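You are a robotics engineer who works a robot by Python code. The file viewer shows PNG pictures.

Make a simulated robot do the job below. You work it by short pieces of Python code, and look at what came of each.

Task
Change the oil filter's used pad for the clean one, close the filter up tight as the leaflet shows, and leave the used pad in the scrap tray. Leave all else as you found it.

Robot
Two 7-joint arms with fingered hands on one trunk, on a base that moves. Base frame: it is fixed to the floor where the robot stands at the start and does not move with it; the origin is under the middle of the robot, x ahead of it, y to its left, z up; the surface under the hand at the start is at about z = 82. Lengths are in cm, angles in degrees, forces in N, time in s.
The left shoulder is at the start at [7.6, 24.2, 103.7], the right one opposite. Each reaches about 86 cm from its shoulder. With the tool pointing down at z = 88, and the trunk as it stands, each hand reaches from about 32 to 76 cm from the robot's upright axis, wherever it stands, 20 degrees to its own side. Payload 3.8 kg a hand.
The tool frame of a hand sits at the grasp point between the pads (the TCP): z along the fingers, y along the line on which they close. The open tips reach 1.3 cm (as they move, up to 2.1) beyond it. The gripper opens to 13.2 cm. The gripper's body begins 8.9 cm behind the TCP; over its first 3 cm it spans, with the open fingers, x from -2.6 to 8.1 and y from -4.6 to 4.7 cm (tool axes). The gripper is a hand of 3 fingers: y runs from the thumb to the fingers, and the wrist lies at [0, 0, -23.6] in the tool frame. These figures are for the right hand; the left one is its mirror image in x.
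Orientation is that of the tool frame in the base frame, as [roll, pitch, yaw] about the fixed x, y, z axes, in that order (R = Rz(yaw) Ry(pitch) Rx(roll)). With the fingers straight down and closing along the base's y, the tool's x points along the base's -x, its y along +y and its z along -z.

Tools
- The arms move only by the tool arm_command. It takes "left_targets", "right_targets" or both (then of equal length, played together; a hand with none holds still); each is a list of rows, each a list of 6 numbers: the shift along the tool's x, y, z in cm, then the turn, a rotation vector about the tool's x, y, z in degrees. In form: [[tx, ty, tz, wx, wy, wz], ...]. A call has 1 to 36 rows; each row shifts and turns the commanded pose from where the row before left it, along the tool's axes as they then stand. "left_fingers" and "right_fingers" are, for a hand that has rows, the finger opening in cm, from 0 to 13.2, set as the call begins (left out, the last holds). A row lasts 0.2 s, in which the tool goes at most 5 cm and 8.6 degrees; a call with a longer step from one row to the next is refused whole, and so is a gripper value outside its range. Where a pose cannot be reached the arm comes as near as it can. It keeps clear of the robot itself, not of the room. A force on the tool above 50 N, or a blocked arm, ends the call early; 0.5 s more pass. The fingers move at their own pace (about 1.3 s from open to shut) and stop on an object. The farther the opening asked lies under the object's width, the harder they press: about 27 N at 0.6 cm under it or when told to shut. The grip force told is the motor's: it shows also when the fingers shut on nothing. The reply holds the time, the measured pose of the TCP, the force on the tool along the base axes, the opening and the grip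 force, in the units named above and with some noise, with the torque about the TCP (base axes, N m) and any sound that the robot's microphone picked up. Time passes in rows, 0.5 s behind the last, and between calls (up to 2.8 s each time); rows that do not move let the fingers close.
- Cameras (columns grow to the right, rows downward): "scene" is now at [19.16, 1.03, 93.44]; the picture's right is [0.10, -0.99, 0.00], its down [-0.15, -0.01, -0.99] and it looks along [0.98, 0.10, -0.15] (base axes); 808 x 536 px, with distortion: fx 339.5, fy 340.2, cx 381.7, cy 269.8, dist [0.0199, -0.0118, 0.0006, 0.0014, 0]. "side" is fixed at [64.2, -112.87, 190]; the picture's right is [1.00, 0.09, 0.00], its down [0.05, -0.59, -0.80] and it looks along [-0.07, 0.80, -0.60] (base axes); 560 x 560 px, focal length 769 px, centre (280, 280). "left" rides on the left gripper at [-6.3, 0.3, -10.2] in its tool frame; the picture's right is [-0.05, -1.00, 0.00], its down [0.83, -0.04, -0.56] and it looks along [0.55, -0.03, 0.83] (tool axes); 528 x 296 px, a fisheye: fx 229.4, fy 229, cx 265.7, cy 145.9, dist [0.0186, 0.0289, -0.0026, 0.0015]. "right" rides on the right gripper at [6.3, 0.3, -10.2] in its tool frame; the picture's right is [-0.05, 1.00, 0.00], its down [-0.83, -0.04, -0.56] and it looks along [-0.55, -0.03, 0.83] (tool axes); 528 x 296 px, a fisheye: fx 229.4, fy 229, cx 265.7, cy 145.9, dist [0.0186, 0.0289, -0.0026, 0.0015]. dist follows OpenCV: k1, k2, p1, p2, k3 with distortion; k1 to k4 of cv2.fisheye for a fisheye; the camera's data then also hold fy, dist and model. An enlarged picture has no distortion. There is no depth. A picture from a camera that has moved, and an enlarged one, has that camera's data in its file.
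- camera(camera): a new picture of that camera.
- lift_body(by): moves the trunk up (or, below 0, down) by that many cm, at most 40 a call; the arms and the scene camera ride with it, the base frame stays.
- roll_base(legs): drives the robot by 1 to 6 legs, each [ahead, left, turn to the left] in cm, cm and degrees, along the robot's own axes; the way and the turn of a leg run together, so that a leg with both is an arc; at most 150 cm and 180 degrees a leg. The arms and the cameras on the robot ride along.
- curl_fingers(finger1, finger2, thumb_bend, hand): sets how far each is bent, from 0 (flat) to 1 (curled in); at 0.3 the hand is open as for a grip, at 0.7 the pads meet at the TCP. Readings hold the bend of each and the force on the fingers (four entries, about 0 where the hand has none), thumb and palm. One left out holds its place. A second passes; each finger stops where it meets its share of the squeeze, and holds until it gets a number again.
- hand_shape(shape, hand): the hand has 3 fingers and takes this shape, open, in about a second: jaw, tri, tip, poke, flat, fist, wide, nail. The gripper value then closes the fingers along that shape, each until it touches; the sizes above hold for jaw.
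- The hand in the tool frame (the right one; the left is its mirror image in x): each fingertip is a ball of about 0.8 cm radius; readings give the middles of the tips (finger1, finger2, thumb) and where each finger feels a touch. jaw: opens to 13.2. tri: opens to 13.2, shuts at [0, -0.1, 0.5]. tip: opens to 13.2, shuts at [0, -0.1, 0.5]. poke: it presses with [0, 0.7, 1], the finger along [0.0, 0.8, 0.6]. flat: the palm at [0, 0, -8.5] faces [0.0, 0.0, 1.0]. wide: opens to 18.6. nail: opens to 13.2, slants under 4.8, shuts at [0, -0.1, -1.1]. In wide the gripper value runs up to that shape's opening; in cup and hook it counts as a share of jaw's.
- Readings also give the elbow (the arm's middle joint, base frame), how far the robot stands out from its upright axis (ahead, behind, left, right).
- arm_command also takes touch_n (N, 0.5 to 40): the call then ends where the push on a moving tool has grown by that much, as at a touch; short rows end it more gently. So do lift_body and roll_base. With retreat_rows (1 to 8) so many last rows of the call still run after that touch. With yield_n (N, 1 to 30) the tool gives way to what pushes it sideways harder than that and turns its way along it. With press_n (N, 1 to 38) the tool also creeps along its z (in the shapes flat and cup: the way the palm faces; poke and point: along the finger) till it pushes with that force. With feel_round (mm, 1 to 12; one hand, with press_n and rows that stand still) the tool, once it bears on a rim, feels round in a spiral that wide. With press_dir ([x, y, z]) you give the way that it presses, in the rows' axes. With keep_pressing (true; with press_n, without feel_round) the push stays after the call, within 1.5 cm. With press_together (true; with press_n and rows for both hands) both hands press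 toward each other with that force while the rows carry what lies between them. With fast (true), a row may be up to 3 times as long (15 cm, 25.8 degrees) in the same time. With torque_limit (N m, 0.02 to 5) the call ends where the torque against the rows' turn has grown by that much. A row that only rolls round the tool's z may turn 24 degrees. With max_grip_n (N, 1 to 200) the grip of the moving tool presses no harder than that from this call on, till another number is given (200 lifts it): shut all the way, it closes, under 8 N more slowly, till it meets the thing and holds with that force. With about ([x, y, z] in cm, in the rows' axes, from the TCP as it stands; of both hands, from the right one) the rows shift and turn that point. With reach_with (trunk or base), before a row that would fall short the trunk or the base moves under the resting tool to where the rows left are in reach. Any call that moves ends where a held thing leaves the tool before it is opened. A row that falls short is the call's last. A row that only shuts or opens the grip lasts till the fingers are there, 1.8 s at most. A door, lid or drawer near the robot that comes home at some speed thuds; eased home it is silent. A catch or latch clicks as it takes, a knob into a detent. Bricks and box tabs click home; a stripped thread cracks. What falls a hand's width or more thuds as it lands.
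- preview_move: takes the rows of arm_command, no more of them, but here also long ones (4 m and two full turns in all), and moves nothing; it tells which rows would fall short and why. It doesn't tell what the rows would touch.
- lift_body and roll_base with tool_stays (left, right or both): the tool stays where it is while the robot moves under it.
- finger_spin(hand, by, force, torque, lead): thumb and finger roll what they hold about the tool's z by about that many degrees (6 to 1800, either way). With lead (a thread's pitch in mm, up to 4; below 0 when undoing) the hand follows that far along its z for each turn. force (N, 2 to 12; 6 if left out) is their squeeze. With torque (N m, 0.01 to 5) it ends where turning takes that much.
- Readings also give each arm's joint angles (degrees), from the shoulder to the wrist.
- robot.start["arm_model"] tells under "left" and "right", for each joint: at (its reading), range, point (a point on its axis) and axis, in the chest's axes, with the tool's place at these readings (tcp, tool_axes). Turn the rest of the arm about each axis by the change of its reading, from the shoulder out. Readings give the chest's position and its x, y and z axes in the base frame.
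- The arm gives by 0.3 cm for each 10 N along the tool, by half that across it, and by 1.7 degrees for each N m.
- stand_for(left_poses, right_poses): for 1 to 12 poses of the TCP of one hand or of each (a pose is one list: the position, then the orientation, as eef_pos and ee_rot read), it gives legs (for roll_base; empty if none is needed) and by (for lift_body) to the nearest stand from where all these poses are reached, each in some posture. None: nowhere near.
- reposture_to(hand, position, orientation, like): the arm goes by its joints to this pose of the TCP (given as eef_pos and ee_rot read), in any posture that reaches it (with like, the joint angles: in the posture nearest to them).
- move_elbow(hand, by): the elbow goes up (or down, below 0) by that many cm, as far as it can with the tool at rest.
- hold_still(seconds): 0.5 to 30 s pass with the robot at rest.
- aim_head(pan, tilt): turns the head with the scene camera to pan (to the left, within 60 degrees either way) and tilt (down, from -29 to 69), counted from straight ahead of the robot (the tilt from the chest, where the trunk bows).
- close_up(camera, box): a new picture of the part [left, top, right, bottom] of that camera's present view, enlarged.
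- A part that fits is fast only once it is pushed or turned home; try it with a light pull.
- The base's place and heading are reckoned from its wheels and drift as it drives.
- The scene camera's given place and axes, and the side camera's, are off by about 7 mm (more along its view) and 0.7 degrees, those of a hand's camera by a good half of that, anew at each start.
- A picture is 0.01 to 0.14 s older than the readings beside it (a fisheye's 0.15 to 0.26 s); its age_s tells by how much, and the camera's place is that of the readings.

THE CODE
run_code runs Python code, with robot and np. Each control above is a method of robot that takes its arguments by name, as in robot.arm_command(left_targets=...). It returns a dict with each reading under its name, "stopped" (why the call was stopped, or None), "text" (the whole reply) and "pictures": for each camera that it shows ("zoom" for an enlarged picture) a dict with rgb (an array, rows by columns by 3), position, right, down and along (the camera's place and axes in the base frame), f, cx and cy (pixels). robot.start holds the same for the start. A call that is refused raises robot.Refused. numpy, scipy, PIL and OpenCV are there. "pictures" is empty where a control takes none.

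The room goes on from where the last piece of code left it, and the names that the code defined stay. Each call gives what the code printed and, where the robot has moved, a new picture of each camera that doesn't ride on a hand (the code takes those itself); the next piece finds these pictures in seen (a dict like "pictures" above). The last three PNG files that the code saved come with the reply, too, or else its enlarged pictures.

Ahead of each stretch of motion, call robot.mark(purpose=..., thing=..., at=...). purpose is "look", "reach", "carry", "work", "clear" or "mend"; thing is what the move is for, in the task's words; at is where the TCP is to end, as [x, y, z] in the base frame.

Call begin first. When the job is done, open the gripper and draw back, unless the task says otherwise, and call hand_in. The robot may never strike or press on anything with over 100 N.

Request:
begin()

```text
The code runs in /workdir/runs/start0.
time: 0.0
left_eef_pos: [33.67, 28.02, 115.2]
left_ee_rot: [-180.0, -0.1, -180.0]
left_force: [0.3, -0.1, 1.0]
left_torque: [-0.01, 0.03, 0.0]
left_finger_gap: 13.2
left_gripper_force: 0.0
left_shape: jaw
left_bend: [0.3, 0.3, 0.3]
left_finger forces: [0.0, 0.0, 0.0, 0.0, 0.0, 0.0]
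left_fingertips: [[-1.26, 7.43, 0.47], [1.2, 7.36, 0.51], [0.05, -7.44, 0.43]]
left_joint angles: [35.4, 138.1, 30.9, 101.0, -34.9, 106.6, -49.0]
left_elbow: [11.59, 45.26, 127.79]
right_eef_pos: [43.46, -6.62, 102.79]
right_ee_rot: [-180.0, 0.0, -180.0]
right_force: [-0.3, 0.2, 1.2]
right_torque: [0.0, -0.02, 0.02]
right_finger_gap: 13.18
right_gripper_force: 0.0
right_shape: jaw
right_bend: [0.3, 0.3, 0.3]
right_finger forces: [0.0, 0.0, 0.1, 0.1, 0.0, 0.1]
right_fingertips: [[1.18, 7.38, 0.51], [-1.2, 7.35, 0.52], [0.0, -7.57, 0.35]]
right_joint angles: [123.0, 49.6, -49.6, 103.2, 108.2, -115.2, -2.5]
right_elbow: [39.24, -32.81, 112.8]
trunk travel left (down, up): [-35.0, 13.2]
robot x, y, heading: [-0.22, -0.16, -0.1]
stands out: [48.7, 28.0, 53.1, 39.9]
chest position: [4.61, -0.11, 104.84]
chest axes: [[0.874, 0.0, -0.4859], [0.0, 1.0, 0.0], [0.4859, 0.0, 0.874]]
head pan, tilt: [5.8, 8.4]
at 0 s; pictures: scene, side
```

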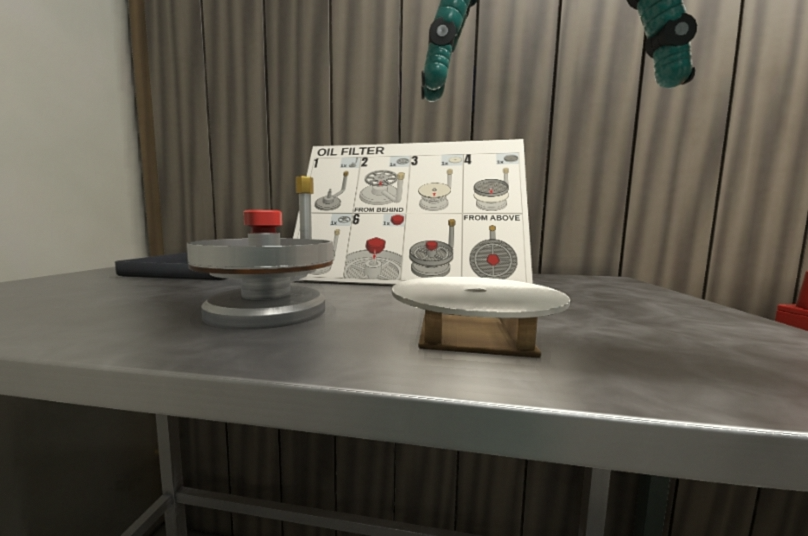

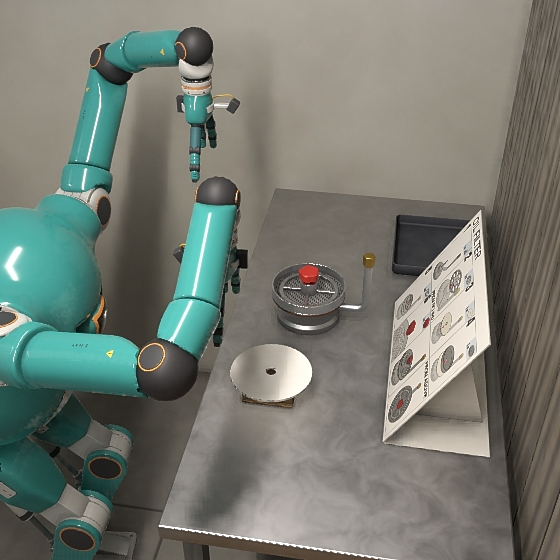

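```python
from PIL import Image
def sv(r,name,key=None):
    p=r['pictures']; k=key or list(p.keys())[0]
    Image.fromarray(np.asarray(p[k]['rgb']).astype(np.uint8)).save(name); return p[k]
print(robot.start.keys())
z1=sv(robot.close_up(camera='scene',box=[295,135,425,220]),'z1.png')
z2=sv(robot.close_up(camera='scene',box=[405,135,540,220]),'z2.png')
z3=sv(robot.close_up(camera='scene',box=[295,200,425,290]),'z3.png')
print({k:v for k,v in z1.items() if k!='rgb'}, z1['rgb'].shape)
```

```text
dict_keys(['stopped', 'text', 'time', 'left_eef_pos', 'left_ee_rot', 'left_force', 'left_torque', 'left_finger_gap', 'left_gripper_force', 'left_shape', 'left_bend', 'left_finger forces', 'left_fingertips', 'left_joint angles', 'left_elbow', 'right_eef_pos', 'right_ee_rot', 'right_force', 'right_torque', 'right_finger_gap', 'right_gripper_force', 'right_shape', 'right_bend', 'right_finger forces', 'right_fingertips', 'right_joint angles', 'right_elbow', 'trunk travel left (down, up)', 'robot x, y, heading', 'stands out', 'chest position', 'chest axes', 'head pan, tilt', 'pictures', 'arm_model'])
{'position': array([19.16,  1.03, 93.44]), 'right': array([ 0.1014, -0.9948,  0.    ]), 'down': array([-0.1454, -0.0148, -0.9893]), 'along': array([ 0.9842,  0.1003, -0.1462]), 'f': 2111.7, 'cx': 539.1, 'cy': 841.3, 'age_s': 0.081} (539, 808, 3)
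at 0 s; pictures: z1.png, z2.png, z3.png
```

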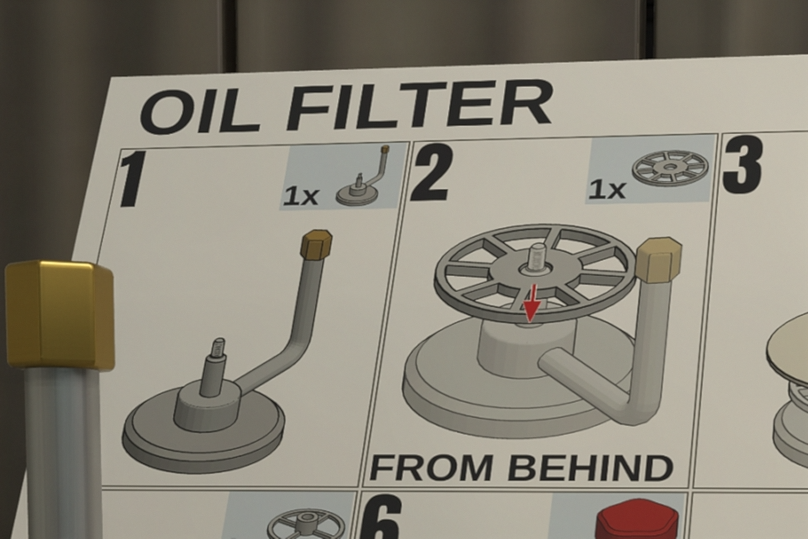

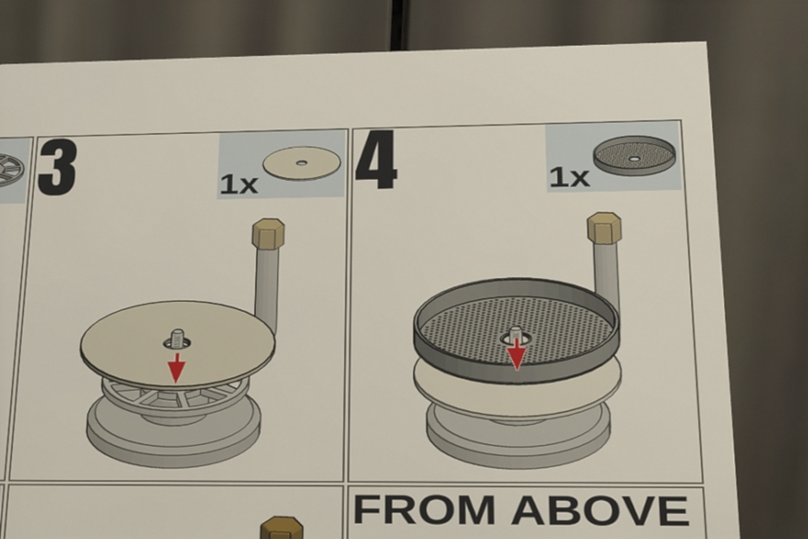

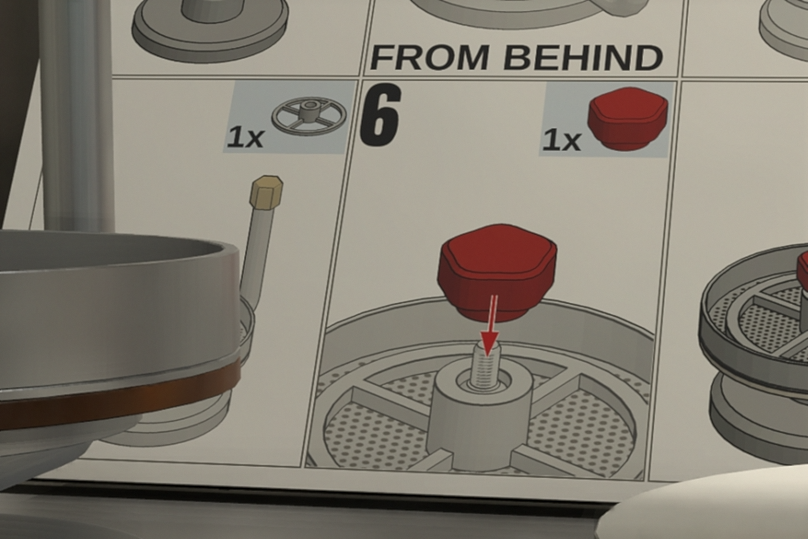

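```python
z1=sv(robot.close_up(camera='scene',box=[405,200,540,290]),'z1.png')
z2=sv(robot.close_up(camera='scene',box=[170,165,350,335]),'z2.png')
z3=sv(robot.close_up(camera='side',box=[255,240,385,350]),'z3.png')
for z in (z1,z2,z3): print({k:v for k,v in z.items() if k!='rgb'}, z['rgb'].shape)
```

```text
{'position': array([19.16,  1.03, 93.44]), 'right': array([ 0.1014, -0.9948,  0.    ]), 'down': array([-0.1454, -0.0148, -0.9893]), 'along': array([ 0.9842,  0.1003, -0.1462]), 'f': 2036.8, 'cx': -138.1, 'cy': 417.7, 'age_s': 0.081} (539, 808, 3)
{'position': array([19.16,  1.03, 93.44]), 'right': array([ 0.1014, -0.9948,  0.    ]), 'down': array([-0.1454, -0.0148, -0.9893]), 'along': array([ 0.9842,  0.1003, -0.1462]), 'f': 1078.9, 'cx': 789.5, 'cy': 332.0, 'age_s': 0.081} (539, 808, 3)
{'position': array([  64.2 , -112.87,  190.  ]), 'right': array([0.9961, 0.0886, 0.    ]), 'down': array([ 0.0528, -0.5928, -0.8036]), 'along': array([-0.0712,  0.8004, -0.5952]), 'f': 3313.9, 'cx': 107.7, 'cy': 215.4, 'age_s': 0.104} (560, 560, 3)
at 0 s; pictures: z1.png, z2.png, z3.png
```

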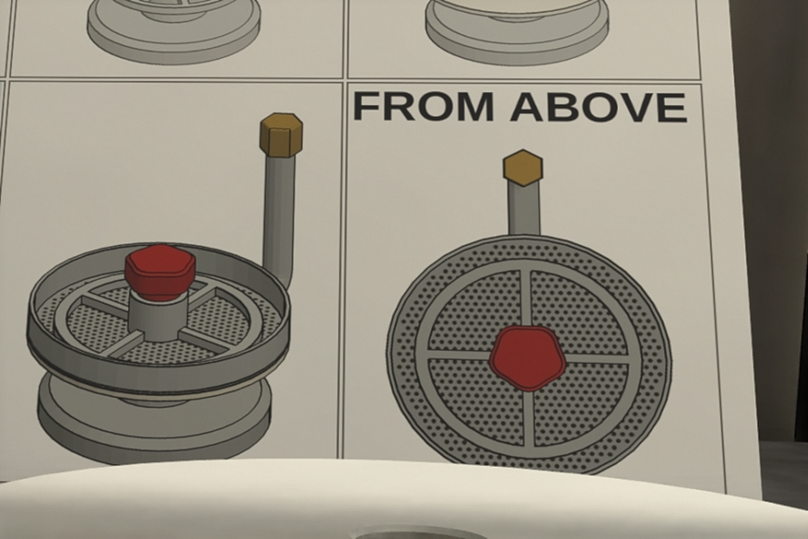

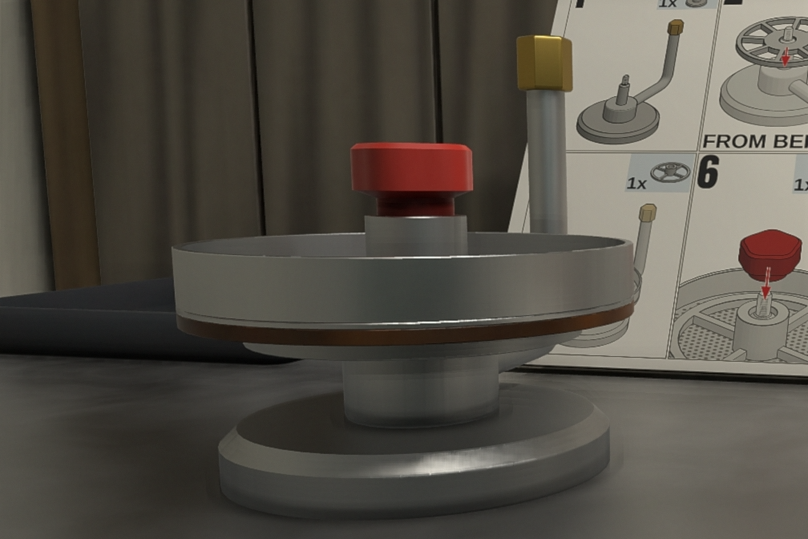

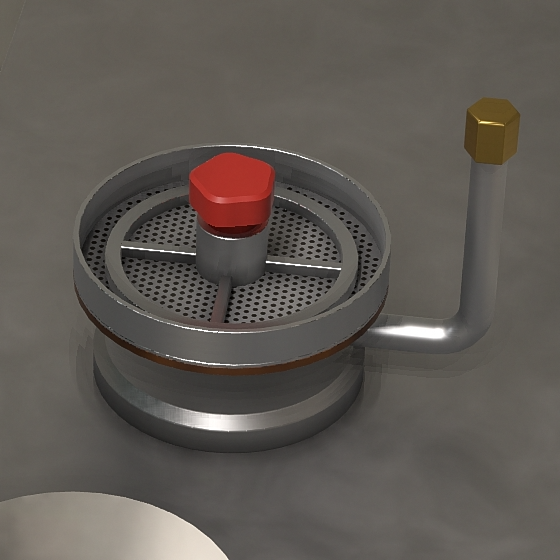

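```python
z4=sv(robot.close_up(camera='scene',box=[380,255,580,370]),'z1.png')
z5=sv(robot.close_up(camera='side',box=[220,325,325,420]),'z2.png')
z6=sv(robot.close_up(camera='side',box=[370,195,510,465]),'z3.png')
for z in (z4,z5,z6): print({k:v for k,v in z.items() if k!='rgb'}, z['rgb'].shape)
```

```text
{'position': array([19.16,  1.03, 93.44]), 'right': array([ 0.1014, -0.9948,  0.    ]), 'down': array([-0.1454, -0.0148, -0.9893]), 'along': array([ 0.9842,  0.1003, -0.1462]), 'f': 1381.9, 'cx': 6.9, 'cy': 96.3, 'age_s': 0.081} (539, 808, 3)
{'position': array([  64.2 , -112.87,  190.  ]), 'right': array([0.9961, 0.0886, 0.    ]), 'down': array([ 0.0528, -0.5928, -0.8036]), 'along': array([-0.0712,  0.8004, -0.5952]), 'f': 4102.9, 'cx': 320.0, 'cy': -213.3, 'age_s': 0.104} (560, 560, 3)
{'position': array([  64.2 , -112.87,  190.  ]), 'right': array([0.9961, 0.0886, 0.    ]), 'down': array([ 0.0528, -0.5928, -0.8036]), 'along': array([-0.0712,  0.8004, -0.5952]), 'f': 1595.6, 'cx': -20.7, 'cy': 176.3, 'age_s': 0.104} (560, 560, 3)
at 0 s; pictures: z1.png, z2.png, z3.png
```

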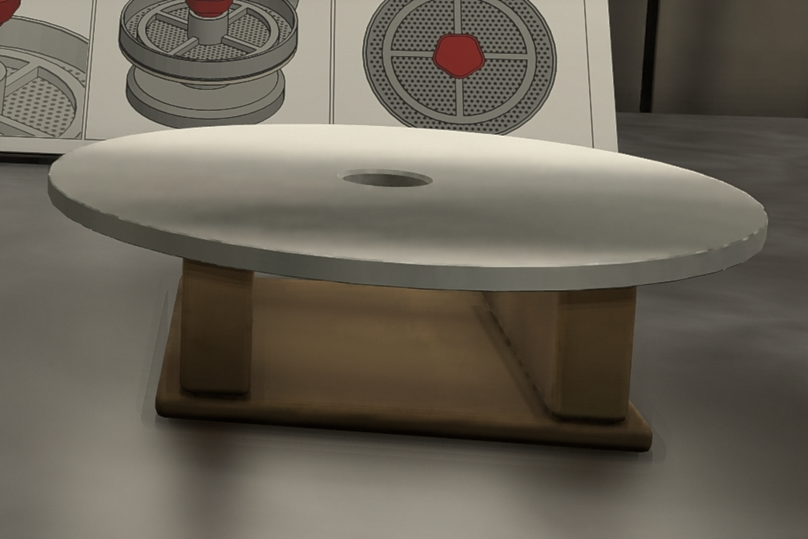

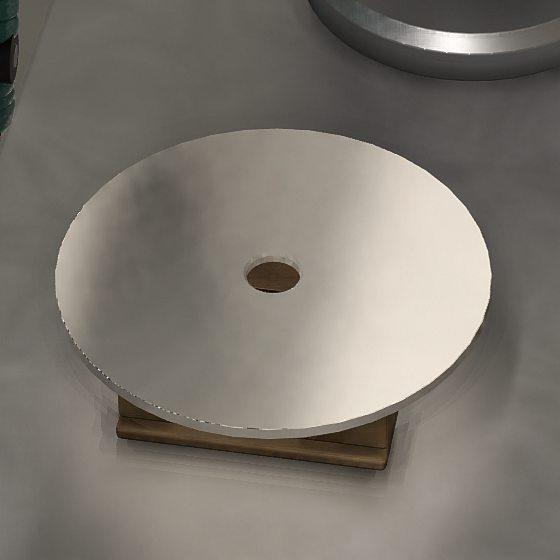

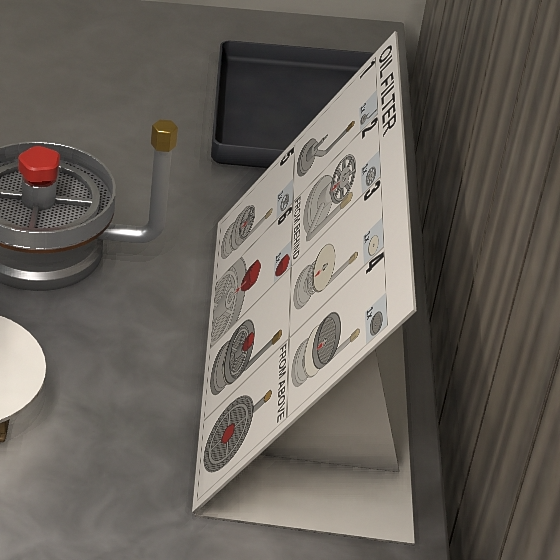

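```python
def ray(p,u,v):
    d=np.array(p['along'])+np.array(p['right'])*(u-p['cx'])/p['f']+np.array(p['down'])*(v-p['cy'])/p.get('fy',p['f'])
    return np.array(p['position'],float),d/np.linalg.norm(d)
def tri(*rays):
    A=np.zeros((3,3));b=np.zeros(3)
    for o,d in rays:
        M=np.eye(3)-np.outer(d,d);A+=M;b+=M@o
    x=np.linalg.solve(A,b)
    return x,[float(np.linalg.norm(np.cross(x-o,d))) for o,d in rays]
def onz(p,u,v,z):
    o,d=ray(p,u,v); return o+d*(z-o[2])/d[2]
def proj(p,X):
    r=np.array(X,float)-np.array(p['position']); zc=r@np.array(p['along'])
    return np.array([p['cx']+p['f']*(r@np.array(p['right']))/zc,p['cy']+p.get('fy',p['f'])*(r@np.array(p['down']))/zc])
np.set_printoptions(precision=2,suppress=True)
sF,dF,sP,dP,dL=z2,z3,z4,z5,z6
print('nut top',tri(ray(sF,411,146),ray(dF,232,175)))
print('cap top',tri(ray(sF,545,37),ray(dF,492,110)))
print('pad hole',tri(ray(sP,385,177),ray(dP,272,273)))
print('stand corner',tri(ray(sP,650,450),ray(dP,118,438)))
L=sv(robot.camera(camera='left'),'z1.png'); R=sv(robot.camera(camera='right'),'z2.png')
for z in (L,R): print({k:v for k,v in z.items() if k!='rgb'}, z['rgb'].shape)
print(robot.start['arm_model'])
```

```text
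nut top (array([58.59, 19.37, 94.47]), [0.05794808341055778, 0.05794808341056799])
cap top (array([70.96, 18.15, 99.94]), [0.07948979928105086, 0.07948979928106495])
pad hole (array([52.7 , -4.49, 86.89]), [0.3567251738755823, 0.3567251738755804])
stand corner (array([47.38, -8.98, 82.45]), [0.45863277274789227, 0.45863277274788455])
{'position': array([ 40.11,  28.51, 125.47]), 'right': array([ 0.05, -1.  , -0.  ]), 'down': array([-0.83, -0.04,  0.55]), 'along': array([-0.55, -0.03, -0.83]), 'f': 229.4, 'cx': 265.7, 'cy': 145.9, 'fy': 229.0, 'dist': array([ 0.02,  0.03, -0.  ,  0.  ]), 'model': 'fisheye', 'age_s': 0.169} (296, 528, 3)
{'position': array([ 37.09,  -6.36, 112.95]), 'right': array([0.05, 1.  , 0.  ]), 'down': array([ 0.83, -0.04,  0.56]), 'along': array([ 0.55, -0.03, -0.83]), 'f': 229.4, 'cx': 265.7, 'cy': 145.9, 'fy': 229.0, 'dist': array([ 0.02,  0.03, -0.  ,  0.  ]), 'model': 'fisheye', 'age_s': 0.165} (296, 528, 3)
{'left': {'at': [35.42, 138.14, 30.91, 101.03, -34.93, 106.62, -48.96], 'range': [[-66.0, 170.0], [-23.0, 147.0], [-147.0, 147.0], [2.0, 144.0], [-164.0, 164.0], [-115.0, 115.0], [-172.0, 172.0]], 'point': [[2.0, 17.39, 0.0], [3.18, 24.18, 0.36], [0.3, 30.9, 6.69], [-5.11, 45.1, 23.63], [-1.04, 40.84, 31.67], [8.93, 28.11, 43.84], [11.61, 28.11, 39.03]], 'axis': [[0.0, -0.9553, -0.2955], [0.815, -0.1713, 0.5536], [0.2981, -0.6954, -0.6539], [0.8451, 0.5108, -0.158], [-0.4927, 0.6292, -0.6011], [0.574, 0.7542, 0.319], [-0.4858, 0.0001, 0.874]], 'slides': [False, False, False, False, False, False, False], 'tcp': [20.42, 28.11, 23.18], 'tool_axes': [[-0.874, 0.0001, -0.4858], [0.0001, 1.0, -0.0001], [0.4858, -0.0001, -0.874]]}, 'right': {'at': [122.98, 49.63, -49.57, 103.21, 108.21, -115.17, -2.54], 'range': [[-66.0, 170.0], [-23.0, 147.0], [-147.0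, 147.0], [2.0, 144.0], [-164.0, 164.0], [-115.0, 115.0], [-172.0, 172.0]], 'point': [[2.0, -17.39, 0.0], [3.71, -23.36, 3.01], [10.56, -27.0, 8.79], [26.5, -33.02, 23.87], [26.9, -24.93, 29.69], [23.42, -6.63, 37.61], [26.09, -6.63, 32.8]], 'axis': [[0.0, -0.9553, 0.2955], [0.5444, -0.2479, -0.8014], [0.7079, -0.3767, 0.5974], [-0.7062, -0.3901, 0.5908], [-0.172, 0.904, 0.3913], [0.8731, -0.0441, 0.4856], [0.4861, 0.0004, -0.8739]], 'slides': [False, False, False, False, False, False, False], 'tcp': [34.9, -6.62, 16.95], 'tool_axes': [[-0.8739, -0.0003, -0.4861], [-0.0004, 1.0, 0.0002], [0.4861, 0.0004, -0.8739]]}}
at 0 s; pictures: z1.png, z2.png
```

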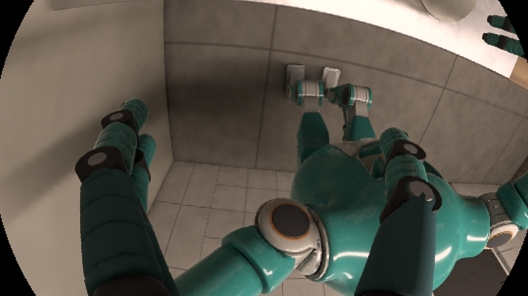

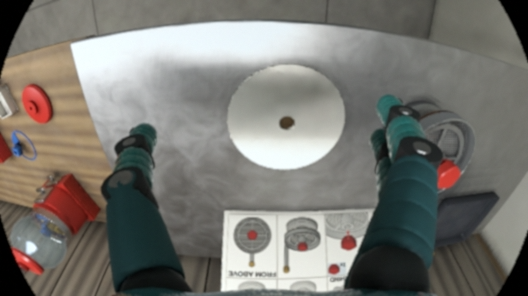

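```python
S0=robot.start['pictures']['side']; C0=robot.start['pictures']['scene']
print({k:v for k,v in S0.items() if k!='rgb'}); print({k:v for k,v in C0.items() if k!='rgb'})
for n,(u,v) in dict(tFL=(275,188),tFR=(160,527),tBL=(490,208),tBR=(512,560),leafFR=(384,440),leafBR=(489,457)).items():
    print(n,onz(S0,u,v,82.2))
for n,(u,v) in dict(trayFL=(222,42),trayFR=(212,148),trayBL=(375,52)).items():
    print(n,onz(dL,u,v,84.5))
print('leaf FL',onz(dL,219,222,82.4),'FR',onz(dL,193,512,82.4))
zt=sv(robot.close_up(camera='scene',box=[100,225,230,300]),'z1.png')
zs=sv(robot.close_up(camera='side',box=[380,195,500,295]),'z2.png')
zh=sv(robot.close_up(camera='side',box=[160,200,300,360]),'z3.png')
```

```text
{'position': array([  64.2 , -112.87,  190.  ]), 'right': array([1.  , 0.09, 0.  ]), 'down': array([ 0.05, -0.59, -0.8 ]), 'along': array([-0.07,  0.8 , -0.6 ]), 'f': 769.3, 'cx': 280.0, 'cy': 280.0, 'age_s': 0.104}
{'position': array([19.16,  1.03, 93.44]), 'right': array([ 0.1 , -0.99,  0.  ]), 'down': array([-0.15, -0.01, -0.99]), 'along': array([ 0.98,  0.1 , -0.15]), 'f': 339.5, 'cx': 381.7, 'cy': 269.8, 'fy': 340.2, 'dist': array([ 0.02, -0.01,  0.  ,  0.  ,  0.  ]), 'model': 'radial', 'age_s': 0.081}
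tFL [46.06 75.2  82.2 ]
tFR [ 37.71 -37.54  82.2 ]
tBL [104.79  69.58  82.2 ]
tBR [ 94.37 -38.63  82.2 ]
leafFR [ 74.73 -15.43  82.2 ]
leafBR [ 93.44 -17.79  82.2 ]
trayFL [79.37 59.86 84.5 ]
trayFR [77.48 36.74 84.5 ]
trayBL [98.21 59.18 84.5 ]
leaf FL [78.12 25.8  82.4 ] FR [ 74.52 -16.07  82.4 ]
at 0 s; pictures: z1.png, z2.png, z3.png
```

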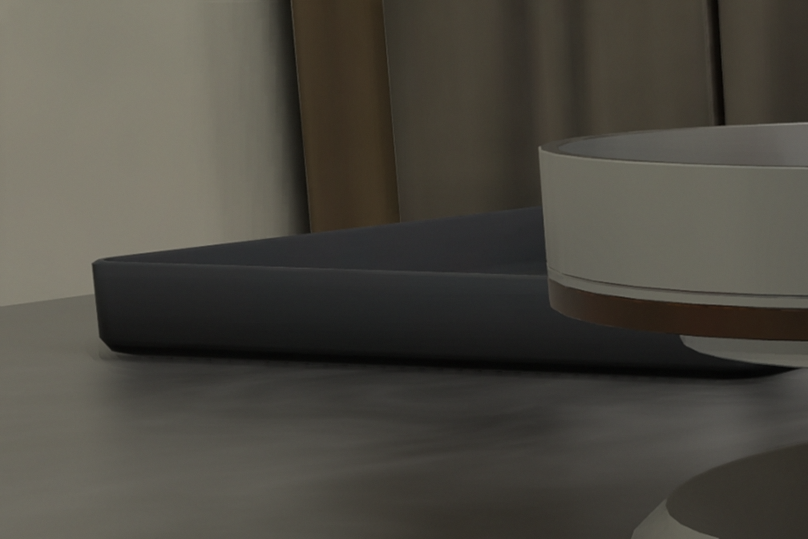

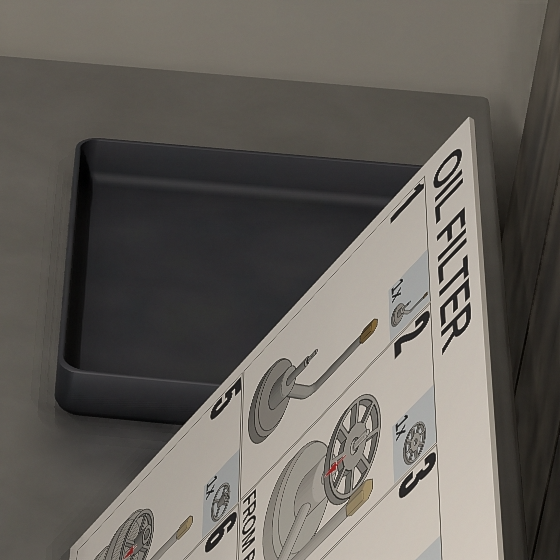

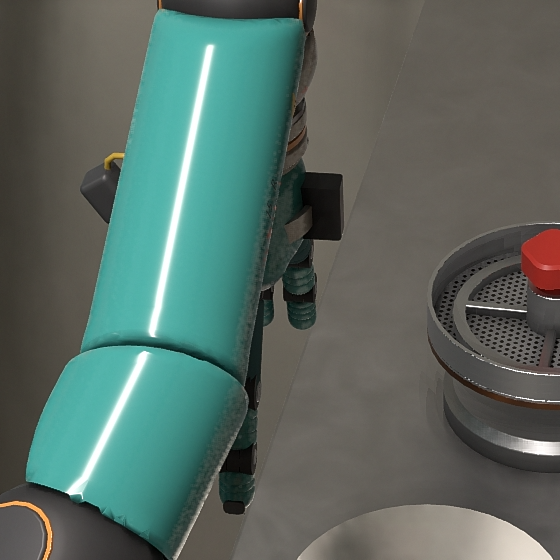

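```python
import cv2
from scipy.optimize import least_squares
def circ(c,r,n=360):
    a=np.linspace(0,2*np.pi,n,endpoint=False); return np.c_[c[0]+r*np.cos(a),c[1]+r*np.sin(a),np.full(n,c[2])]
def projN(p,X):
    r=np.asarray(X,float)-np.array(p['position']); zc=r@np.array(p['along'])
    return np.c_[p['cx']+p['f']*(r@np.array(p['right']))/zc,p['cy']+p.get('fy',p['f'])*(r@np.array(p['down']))/zc]
def fitc(obs,x0,fix=None):
    def res(x):
        out=[]
        for p,pts in obs:
            q=projN(p,circ(x[:3],x[3],3000))
            for pt in pts: out.append(np.min(np.linalg.norm(q-np.array(pt),axis=1)))
        return out
    r=least_squares(res,x0,diff_step=1e-4); return r.x,np.abs(r.fun).max()
def over(p,circs,name,sc=1.5):
    im=cv2.resize(np.ascontiguousarray(p['rgb']).astype(np.uint8),None,fx=sc,fy=sc,interpolation=cv2.INTER_CUBIC)
    for c,r in circs:
        q=(projN(p,circ(c,r,120))+0.5)*sc-0.5
        for a in q: cv2.circle(im,(int(round(a[0])),int(round(a[1]))),1,(0,255,0),-1)
    Image.fromarray(im).save(name)
rim=fitc([(sF,[(172,247),(636,243),(410,257),(300,233.5),(520,233.5),(240,254)]),(dF,[(73,235),(391,240),(232,144),(230,333),(120,303),(340,307)])],[58.6,19.4,91,8])
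print('rim',rim)
pad=fitc([(sP,[(48,180),(768,215),(480,267),(330,124),(200,244),(600,143)]),(dP,[(55,280),(492,275),(277,128),(270,429),(130,395),(420,390)])],[52.7,-4.5,86.9,8])
print('pad',pad)
c=rim[0][:2]
# heights along near side of axis in scene camera
def hz(p,v,c,r):
    o=np.array(p['position']); dirn=(np.array(c)-o[:2]); dist=np.linalg.norm(dirn); dirn/=dist
    P=np.array(c)-dirn*r
    zs=np.linspace(78,105,2701); q=projN(p,np.c_[np.tile(P,(len(zs),1)),zs]); return zs[np.argmin(abs(q[:,1]-v))]
for n,v,r in [('rimtop',257,7.8),('sievebot',324,7.8),('padtop',330,7.8),('padbot',345,7.8),('wheelbot',361,5.5),('basebot',519,6.7),('basetop',478,6.7),('nuttop',143,1.9),('nutchamf',149,2.1),('nutbot',192,2.1),('hubtop',217,1.8),('bossbot',428,2.7)]:
    print(n,hz(sF,v,c,r))
d=(np.r_[c,92]-sF['position'])@sF['along']; print('scale cm/px',d/sF['f'], 'cosine', d/np.linalg.norm(np.r_[c,92]-sF['position']))
over(sF,[(rim[0][:3],rim[0][3])],'z1.png',1); over(dF,[(rim[0][:3],rim[0][3])],'z2.png'); over(dP,[(pad[0][:3],pad[0][3])],'z3.png')
dd=(np.r_[c,93]-dF['position'])@dF['along']; s=dd/dF['f']; print('side scale',s,'nut',86*s,'hub',70*s,'ring',252*s,'base',270*s,'pipe',34*s,'cap',54*s)
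dd=(pad[0][:3]-dP['position'])@dP['along']; print('hole',57*dd/dP['f'])
```

```text
rim (array([58.61, 19.32, 90.88,  8.01]), np.float64(7.854592108701168))
pad (array([52.53, -4.42, 86.77,  8.06]), np.float64(16.590703884816634))
rimtop 90.83
sievebot 88.71000000000001
padtop 88.52
padbot 88.04
wheelbot 87.15
basebot 81.98
basetop 83.4
nuttop 94.49000000000001
nutchamf 94.28
nutbot 92.75
hubtop 91.84
bossbot 84.19
scale cm/px 0.03788635159155458 cosine 0.9394165341364273
side scale 0.049469972925937765 nut 4.254417671630648 hub 3.4628981048156438 ring 12.466433177336317 base 13.356892690003196 pipe 1.681979079481884 cap 2.6713785380006394
hole 2.071057567060783
at 0 s; pictures: z1.png, z2.png, z3.png
```

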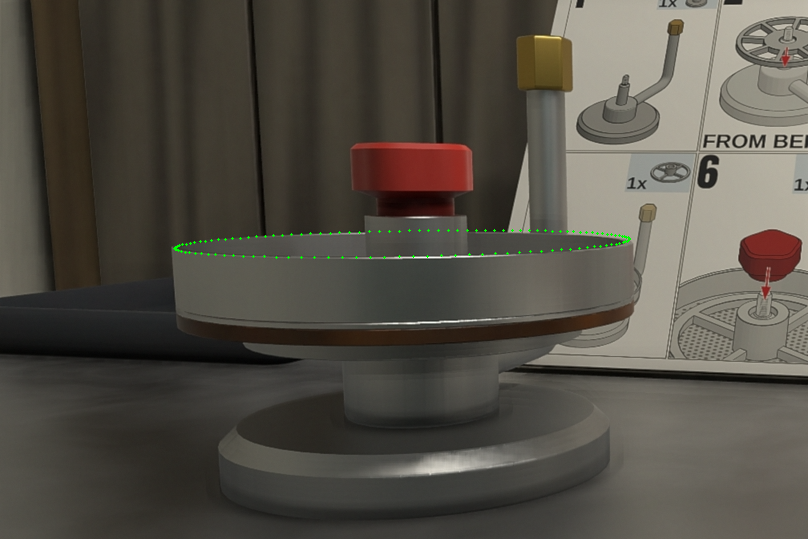

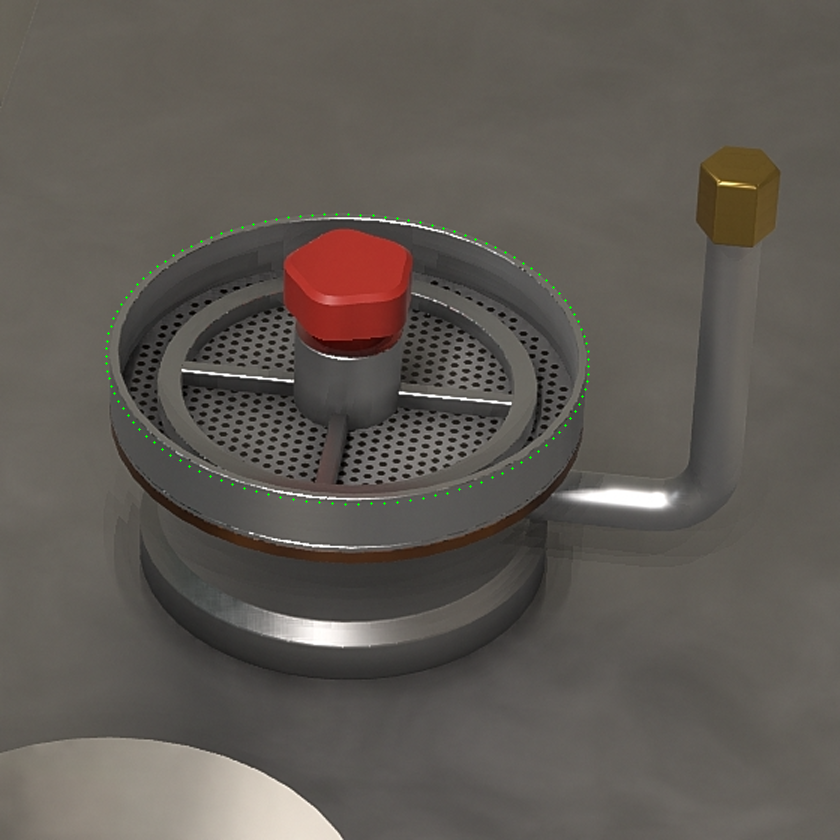

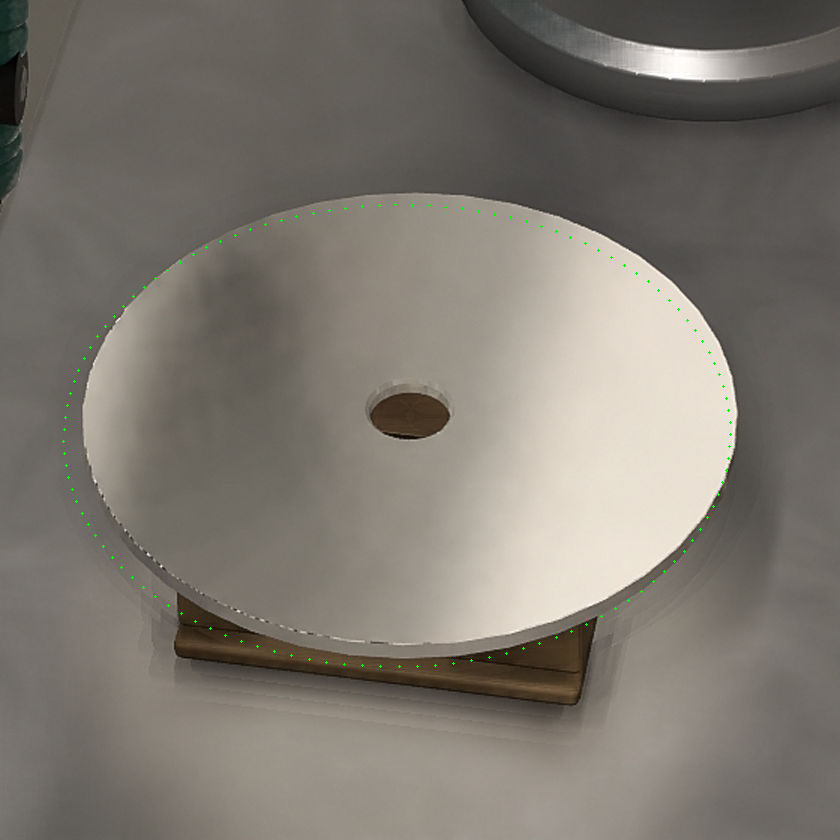

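```python
from scipy.spatial.transform import Rotation as Rot
def Rdown(yaw):  # fingers down, yaw=0: tool x -> -X, y -> +Y
    return Rot.from_euler('z',yaw,degrees=True).as_matrix()@np.diag([-1.,1,-1])
def eul(R): return list(Rot.from_matrix(R).as_euler('xyz',degrees=True))
def mat(e): return Rot.from_euler('xyz',e,degrees=True).as_matrix()
def P6(p,R): return [float(a) for a in p]+[float(a) for a in eul(R)]
F=[58.6,19.3]; 
def sf(l=None,r=None):
    kw={}
    if l: kw['left_poses']=l
    if r: kw['right_poses']=r
    try:
        o=robot.stand_for(**kw); return o['text']
    except robot.Refused as e: return str(e)
D=Rdown(0)
print('L filter',sf([P6(F+[88],D),P6(F+[100],D)]))
print('L tray',sf([P6([88,47.5,83.5],D),P6([88,47.5,90],D)]))
print('L both',sf([P6(F+[88],D),P6(F+[100],D),P6([88,47.5,83.5],D),P6([88,47.5,90],D)]))
print('R filter',sf(None,[P6(F+[88],D),P6(F+[100],D),P6([52.6,-4.4,86.5],D)]))
print('all',sf([P6(F+[88],D),P6(F+[100],D),P6([88,47.5,83.5],D),P6([88,47.5,90],D)],[P6(F+[88],D),P6(F+[100],D),P6([52.6,-4.4,86.5],D)]))
print(tri(ray(zt,93,262),ray(zs,80,142)))
print(onz(zs,60,362,85),onz(zs,80,140,85),onz(zs,420,166,85),onz(zs,235,385,85))
print(onz(zs,65,412,82.2))
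```

```text
L filter legs: [[7.5, 0.0, 0.0]]
by: 0.0
L tray legs: [[37.5, 15.0, 0.0]]
by: 10.0
L both legs: [[30.0, 15.0, 0.0], [0.0, 0.0, -15.0]]
by: 10.0
R filter legs: [[15.0, 15.0, 0.0]]
by: 0.0
all legs: [[30.0, 15.0, 0.0], [0.0, 0.0, -15.0]]
by: 10.0
(array([79.24, 58.95, 85.25]), [0.22366990743536896, 0.22366990743535256])
[77.62 37.59 85.  ] [79.34 59.17 85.  ] [97.83 58.1  85.  ] [86.32 36.35 85.  ]
[78.1  37.17 82.2 ]
at 0 s; pictures: scene, side
```

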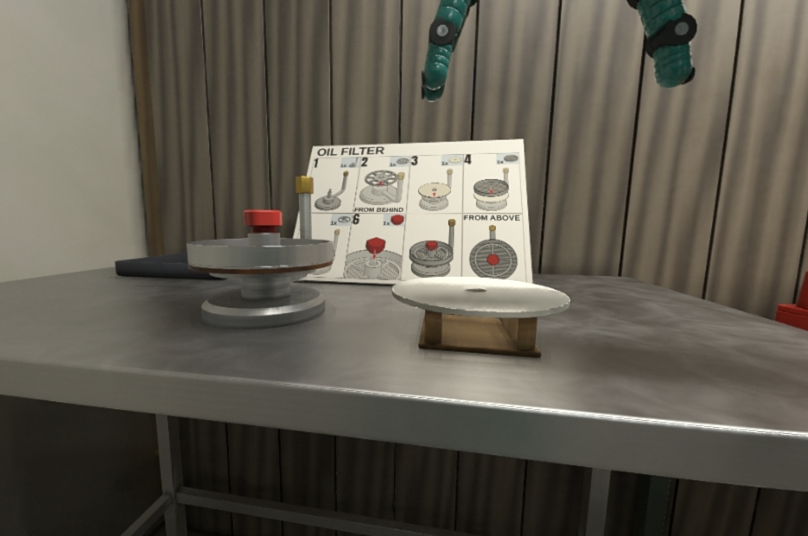

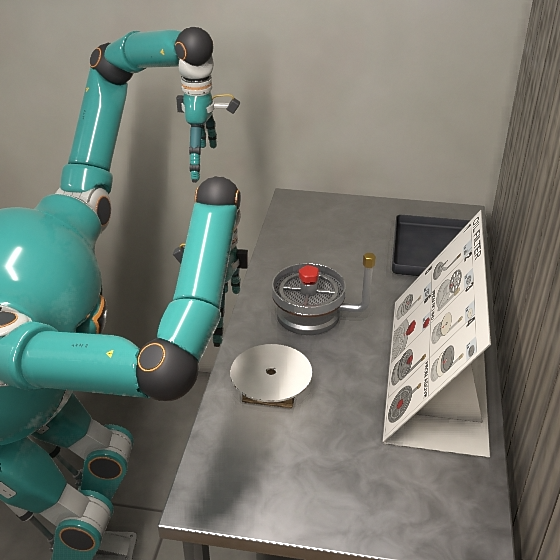

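```python
za=sv(robot.close_up(camera='side',box=[0,170,260,430]),'z1.png')
zb=sv(robot.close_up(camera='side',box=[0,340,240,560]),'z2.png')
zc=sv(robot.close_up(camera='scene',box=[0,280,400,536]),'z3.png')
def ony(p,u,v,y):
    o,d=ray(p,u,v); return o+d*(y-o[1])/d[1]
print('wall',onz(S0,200,374,0),onz(S0,150,368,0))
print('chest front',ony(S0,103,290,0),ony(S0,100,320,0))
print('knees',ony(S0,130,465,10),ony(S0,105,535,-10))
print('box',ony(zh,343,205,-6.6),ony(zh,303,175,-9),ony(zh,340,238,-9))
```

```text
wall [18.07 84.08  0.  ] [-0.36 85.56  0.  ]
chest front [ 20.4   -0.   101.49] [18.75 -0.   93.99]
knees [15.72 10.   38.76] [ 14.81 -10.    38.17]
box [ 49.29  -6.6  115.15] [ 47.77  -9.   118.45] [ 49.43  -9.   114.9 ]
at 0 s; pictures: z1.png, z2.png, z3.png
```

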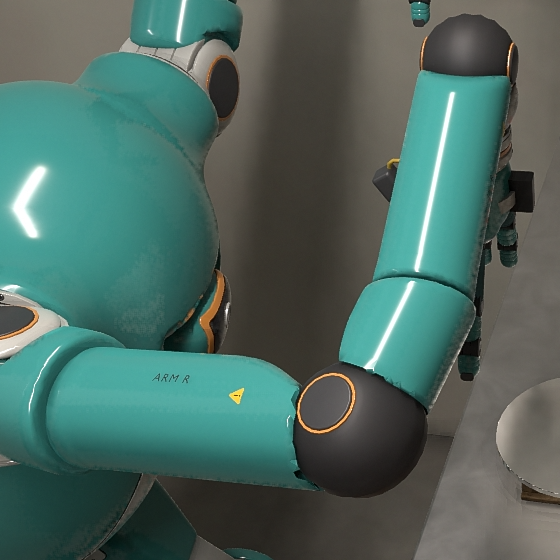

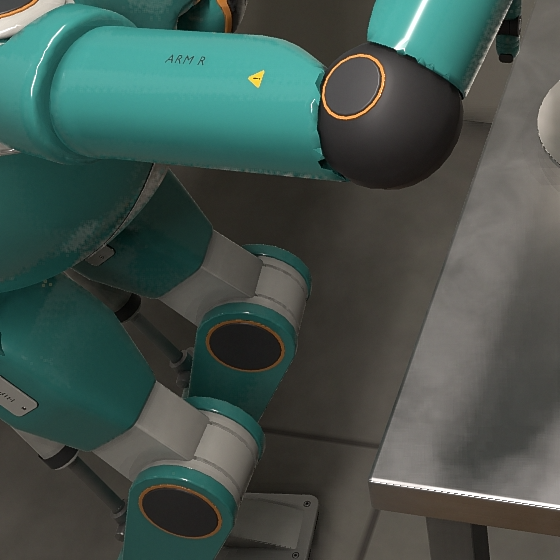

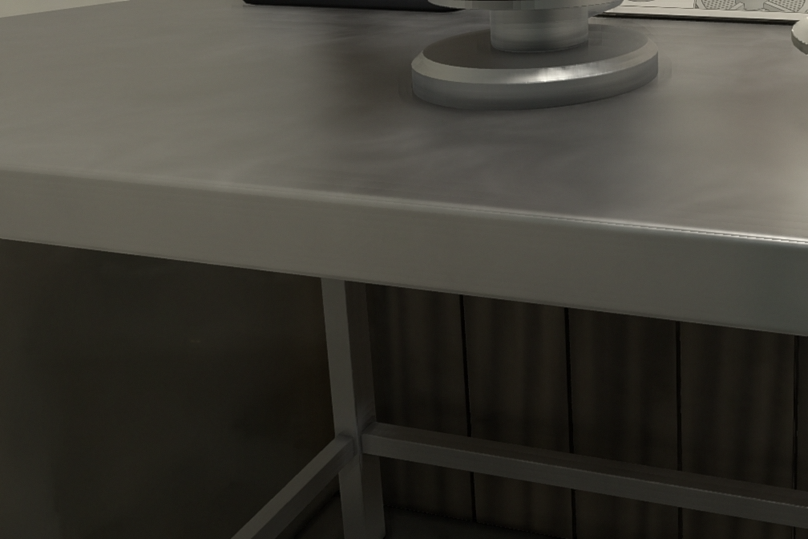

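```python
AM=robot.start['arm_model']
def fk(hand,q):
    m=AM[hand]; pts=[np.array(p,float) for p in m['point']]; ax=[np.array(a,float)/np.linalg.norm(a) for a in m['axis']]
    R=np.eye(3); t=np.zeros(3); P=[]
    for i in range(7):
        P.append(R@pts[i]+t)
        Ri=Rot.from_rotvec(ax[i]*np.radians(q[i]-m['at'][i])).as_matrix()
        t=R@(pts[i]-Ri@pts[i])+t; R=R@Ri
    return R@np.array(m['tcp'])+t, R@np.array(m['tool_axes']).T, P
def chest(bx,by,h,cx=4.8,cz=104.84,pitch=29):
    Rz=Rot.from_euler('z',h,degrees=True).as_matrix()
    return np.array([bx,by,0])+Rz@np.array([cx,0,cz]), Rz@Rot.from_euler('y',pitch,degrees=True).as_matrix()
def ik(hand,p,R,ch,q0=None,w=0.003):
    cp,cR=ch; m=AM[hand]; lo,hi=np.array(m['range']).T
    q0=np.clip(np.array(m['at'] if q0 is None else q0,float),lo+1.01,hi-1.01)
    pl=cR.T@(np.array(p)-cp); Rl=cR.T@R
    def res(q):
        a,b,_=fk(hand,q); return np.r_[a-pl,Rot.from_matrix(b@Rl.T).as_rotvec()*30,w*(q-q0),0.01*np.maximum(0,q-(hi-15)),0.01*np.maximum(0,lo+15-q)]
    r=least_squares(res,q0,bounds=(lo+1,hi-1)); a,b,P=fk(hand,r.x)
    return r.x,float(np.linalg.norm(r.fun[:6])),cp+cR@P[3]
def Rside(az,el,hand='left'):
    z=np.array([np.cos(np.radians(el))*np.cos(np.radians(az)),np.cos(np.radians(el))*np.sin(np.radians(az)),np.sin(np.radians(el))])
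    y=np.array([-np.sin(np.radians(az)),np.cos(np.radians(az)),0.]); 
    return np.c_[np.cross(y,z),y,z]
print(np.array(robot.start['chest axes']), fk('left',AM['left']['at'])[1])
for st in [(20,25,-15,4.8,104.8,29),(20,25,-15,2,114.8,15),(22,22,-15,0,114.8,10),(22,24,-20,0,114.8,10)]:
    ch=chest(*st); print(st)
    for n,h,p,R in [('tray','left',[88,47.5,83.5],Rdown(0)),('trayup','left',[88,47.5,92],Rdown(0)),('Lf','left',F+[88],Rdown(0)),('Lfup','left',F+[100],Rdown(0)),('pipe','left',[71,18.2,95],Rside(-100,-20)),('Lpark','left',[60,42,83],Rdown(0)),('nut','right',F+[93],Rdown(0)),('nutup','right',F+[101],Rdown(0)),('pad','right',[52.6,-4.4,86.5],Rdown(0)),('park','right',[67,0,84],Rdown(0))]:
        q,e,el=ik(h,p,R,ch); print('  ',n,q.round(0),round(e,2),el.round(0))
```

```text
[[ 0.87  0.   -0.49]
 [ 0.    1.    0.  ]
 [ 0.49  0.    0.87]] [[-0.87  0.    0.49]
 [ 0.    1.   -0.  ]
 [-0.49 -0.   -0.87]]
(20, 25, -15, 4.8, 104.8, 29)
   tray [-51. 146.  64.  61. -60.  75. -63.] 0.02 [ 61.  58. 113.]
   trayup [-41. 146.  63.  57. -58.  85. -65.] 0.02 [ 60.  58. 117.]
   Lf [-45. 146.  90. 125. -72.  72.   8.] 6.77 [ 60.  57. 117.]
   Lfup [-28. 146.  90. 116. -56.  82.   2.] 6.21 [ 57.  57. 122.]
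   pipe [  62.   53.  -10.  109.  -71.   66. -129.] 0.0 [59. 61. 88.]
   Lpark [  2. 132.  22. 138. -71.  56. -14.] 0.01 [ 51.  66. 122.]
   nut [ 123.   34.  -62.  107.  101. -101.   -4.] 0.0 [ 54. -10. 110.]
   nutup [ 134.   37.  -63.  100.  111. -103.   -7.] 0.0 [ 52.  -9. 117.]
   pad [ 94.  77. -49. 132.  98. -98. -26.] 0.0 [ 37. -29. 106.]
   park [104.  55. -60. 101.  88. -98. -37.] 0.0 [ 47. -22. 104.]
(20, 25, -15, 2, 114.8, 15)
   tray [  69.   55.  -40.   61. -110.   93.  -61.] 0.01 [ 61.  59. 107.]
   trayup [-65. 146.  63.  68. -60.  66. -62.] 4.14 [ 57.  61. 125.]
   Lf [-65. 146.  79. 127. -84.  56.   4.] 10.89 [ 57.  60. 125.]
   Lfup [-57. 146.  90. 122. -70.  70.   2.] 8.53 [ 56.  60. 129.]
   pipe [  45.   43.  -18.   98.  -74.   65. -145.] 0.0 [54. 60. 95.]
   Lpark [-51. 143.  42. 127. -89.  43.  -7.] 0.01 [ 55.  62. 128.]
   nut [100.  29. -69. 104.  89. -94.  -9.] 0.0 [ 51. -10. 115.]
   nutup [ 107.   30.  -63.  102.   97. -100.   -9.] 0.0 [ 51.  -9. 119.]
   pad [ 79.  70. -69. 126.  83. -84. -31.] 0.0 [ 35. -28. 114.]
   park [ 87.  47. -72.  91.  82. -84. -42.] 0.0 [ 45. -20. 111.]
(22, 22, -15, 0, 114.8, 10)
   tray [  63.   56.  -41.   60. -109.   92.  -64.] 0.01 [ 60.  58. 107.]
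   trayup [  70.   60.  -40.   63. -106.  100.  -62.] 0.01 [ 61.  59. 111.]
   Lf [-65. 146.  74. 128. -83.  54.   3.] 9.91 [ 56.  58. 127.]
   Lfup [-62. 146.  90. 123. -69.  71.   1.] 7.13 [ 55.  58. 129.]
   pipe [  38.   43.  -16.   98.  -72.   67. -147.] 0.0 [53. 59. 95.]
   Lpark [  30.   71.  -28.  133. -108.   96.  -16.] 0.0 [ 49.  70. 104.]
   nut [ 97.  24. -71. 101.  89. -92.  -8.] 0.0 [ 51. -10. 116.]
   nutup [104.  25. -65.  99.  97. -98.  -9.] 0.0 [ 51.  -9. 120.]
   pad [ 77.  65. -71. 127.  82. -84. -26.] 0.0 [ 37. -30. 114.]
   park [ 84.  43. -74.  91.  83. -83. -40.] 0.0 [ 46. -21. 111.]
(22, 24, -20, 0, 114.8, 10)
   tray [  57.   62.  -37.   68. -108.   92.  -59.] 0.0 [ 61.  61. 107.]
   trayup [  64.   66.  -36.   70. -104.  101.  -57.] 0.0 [ 62.  61. 111.]
   Lf [-65. 146.  73. 128. -83.  55.   7.] 9.01 [ 59.  57. 127.]
   Lfup [-63. 146.  90. 123. -70.  72.   5.] 6.2 [ 58.  57. 129.]
   pipe [  33.   47.  -14.  102.  -72.   63. -145.] 0.0 [54. 60. 95.]
   Lpark [  25.   73.  -25.  137. -108.   95.  -11.] 0.01 [ 52.  71. 105.]
   nut [ 98.  22. -72.  99.  89. -92. -13.] 0.0 [ 49.  -9. 116.]
   nutup [105.  23. -65.  97.  97. -97. -14.] 0.0 [ 49.  -9. 120.]
   pad [ 79.  61. -71. 121.  83. -84. -33.] 0.0 [ 34. -28. 113.]
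   park [ 86.  38. -75.  85.  83. -83. -46.] 0.0 [ 44. -19. 111.]
at 0 s; pictures: none, as the robot has not moved
```

```python
qL=[80,50,-40,100,-95,90,-20]
for st in [(20,24,-15,4.8,104.8,29),(20,24,-15,3,112.8,18),(20,24,-15,0,112.8,10)]:
    ch=chest(*st); print(st)
    for n,h,p,R in [('tray','left',[88,47.5,83.5],Rdown(0)),('trayup','left',[88,47.5,92],Rdown(0)),('Lf','left',F+[88],Rdown(0)),('Lfup','left',F+[100],Rdown(0)),('Lf-40','left',F+[88],Rdown(-40)),('pipe','left',[71,18.2,95],Rside(-100,-20)),('Lpark','left',[60,42,83],Rdown(0))]:
        q,e,el=ik(h,p,R,ch,qL); print('  ',n,q.round(0),round(e,2),el.round(0))
a=sv(robot.close_up(camera='scene',box=[390,0,720,130]),'z1.png')
b=sv(robot.close_up(camera='side',box=[150,50,260,190]),'z2.png')
c=sv(robot.close_up(camera='side',box=[285,255,335,305]),'z3.png'); dN=c
```

```text
(20, 24, -15, 4.8, 104.8, 29)
   tray [ 87.  72. -42.  74. -99. 100. -55.] 0.0 [ 62.  62. 102.]
   trayup [102.  76. -52.  71. -91. 105. -56.] 0.0 [ 63.  61. 108.]
   Lf [108.  49. -57. 123. -84. 103.  24.] 0.0 [ 67.  47. 105.]
   Lfup [127.  53. -58. 115. -66. 105.  21.] 0.0 [ 66.  47. 115.]
   Lf-40 [108.  49. -57. 123. -84. 103. -16.] 0.0 [ 67.  47. 105.]
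   pipe [  60.   41.    2.  109.  -80.   80. -126.] 0.0 [58. 55. 84.]
   Lpark [ 61.  93. -24. 142. -84.  91.  -7.] 0.01 [ 53.  71. 106.]
(20, 24, -15, 3, 112.8, 18)
   tray [  74.   63.  -48.   66. -102.   91.  -59.] 0.0 [ 61.  61. 107.]
   trayup [ 81.  66. -46.  67. -99. 100. -58.] 0.0 [ 62.  61. 111.]
   Lf [ 85.  42. -59. 120. -99. 101.  18.] 0.0 [ 65.  48. 106.]
   Lfup [103.  47. -57. 118. -79. 102.  19.] 0.0 [ 65.  48. 117.]
   Lf-40 [ 86.  42. -60. 120. -98. 101. -22.] 0.0 [ 65.  48. 106.]
   pipe [  45.   37.   -6.  102.  -81.   75. -140.] 0.0 [53. 56. 90.]
   Lpark [  51.   83.  -41.  137. -101.   86.   -9.] 0.0 [ 53.  71. 109.]
(20, 24, -15, 0, 112.8, 10)
   tray [  72.   55.  -52.   53. -103.   89.  -65.] 0.0 [ 60.  58. 108.]
   trayup [  79.   58.  -50.   55. -101.   98.  -64.] 0.0 [ 60.  58. 112.]
   Lf [  78.   39.  -59.  114. -100.  101.   12.] 0.0 [ 62.  49. 107.]
   Lfup [ 96.  45. -58. 112. -81. 102.  13.] 0.0 [ 62.  48. 117.]
   Lf-40 [ 79.  40. -60. 114. -99. 100. -28.] 0.0 [ 62.  49. 107.]
   pipe [  42.   35.   -9.   94.  -80.   75. -144.] 0.0 [52. 56. 92.]
   Lpark [  50.   78.  -48.  131. -101.   86.  -12.] 0.0 [ 51.  70. 109.]
at 0 s; pictures: z1.png, z2.png, z3.png
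```

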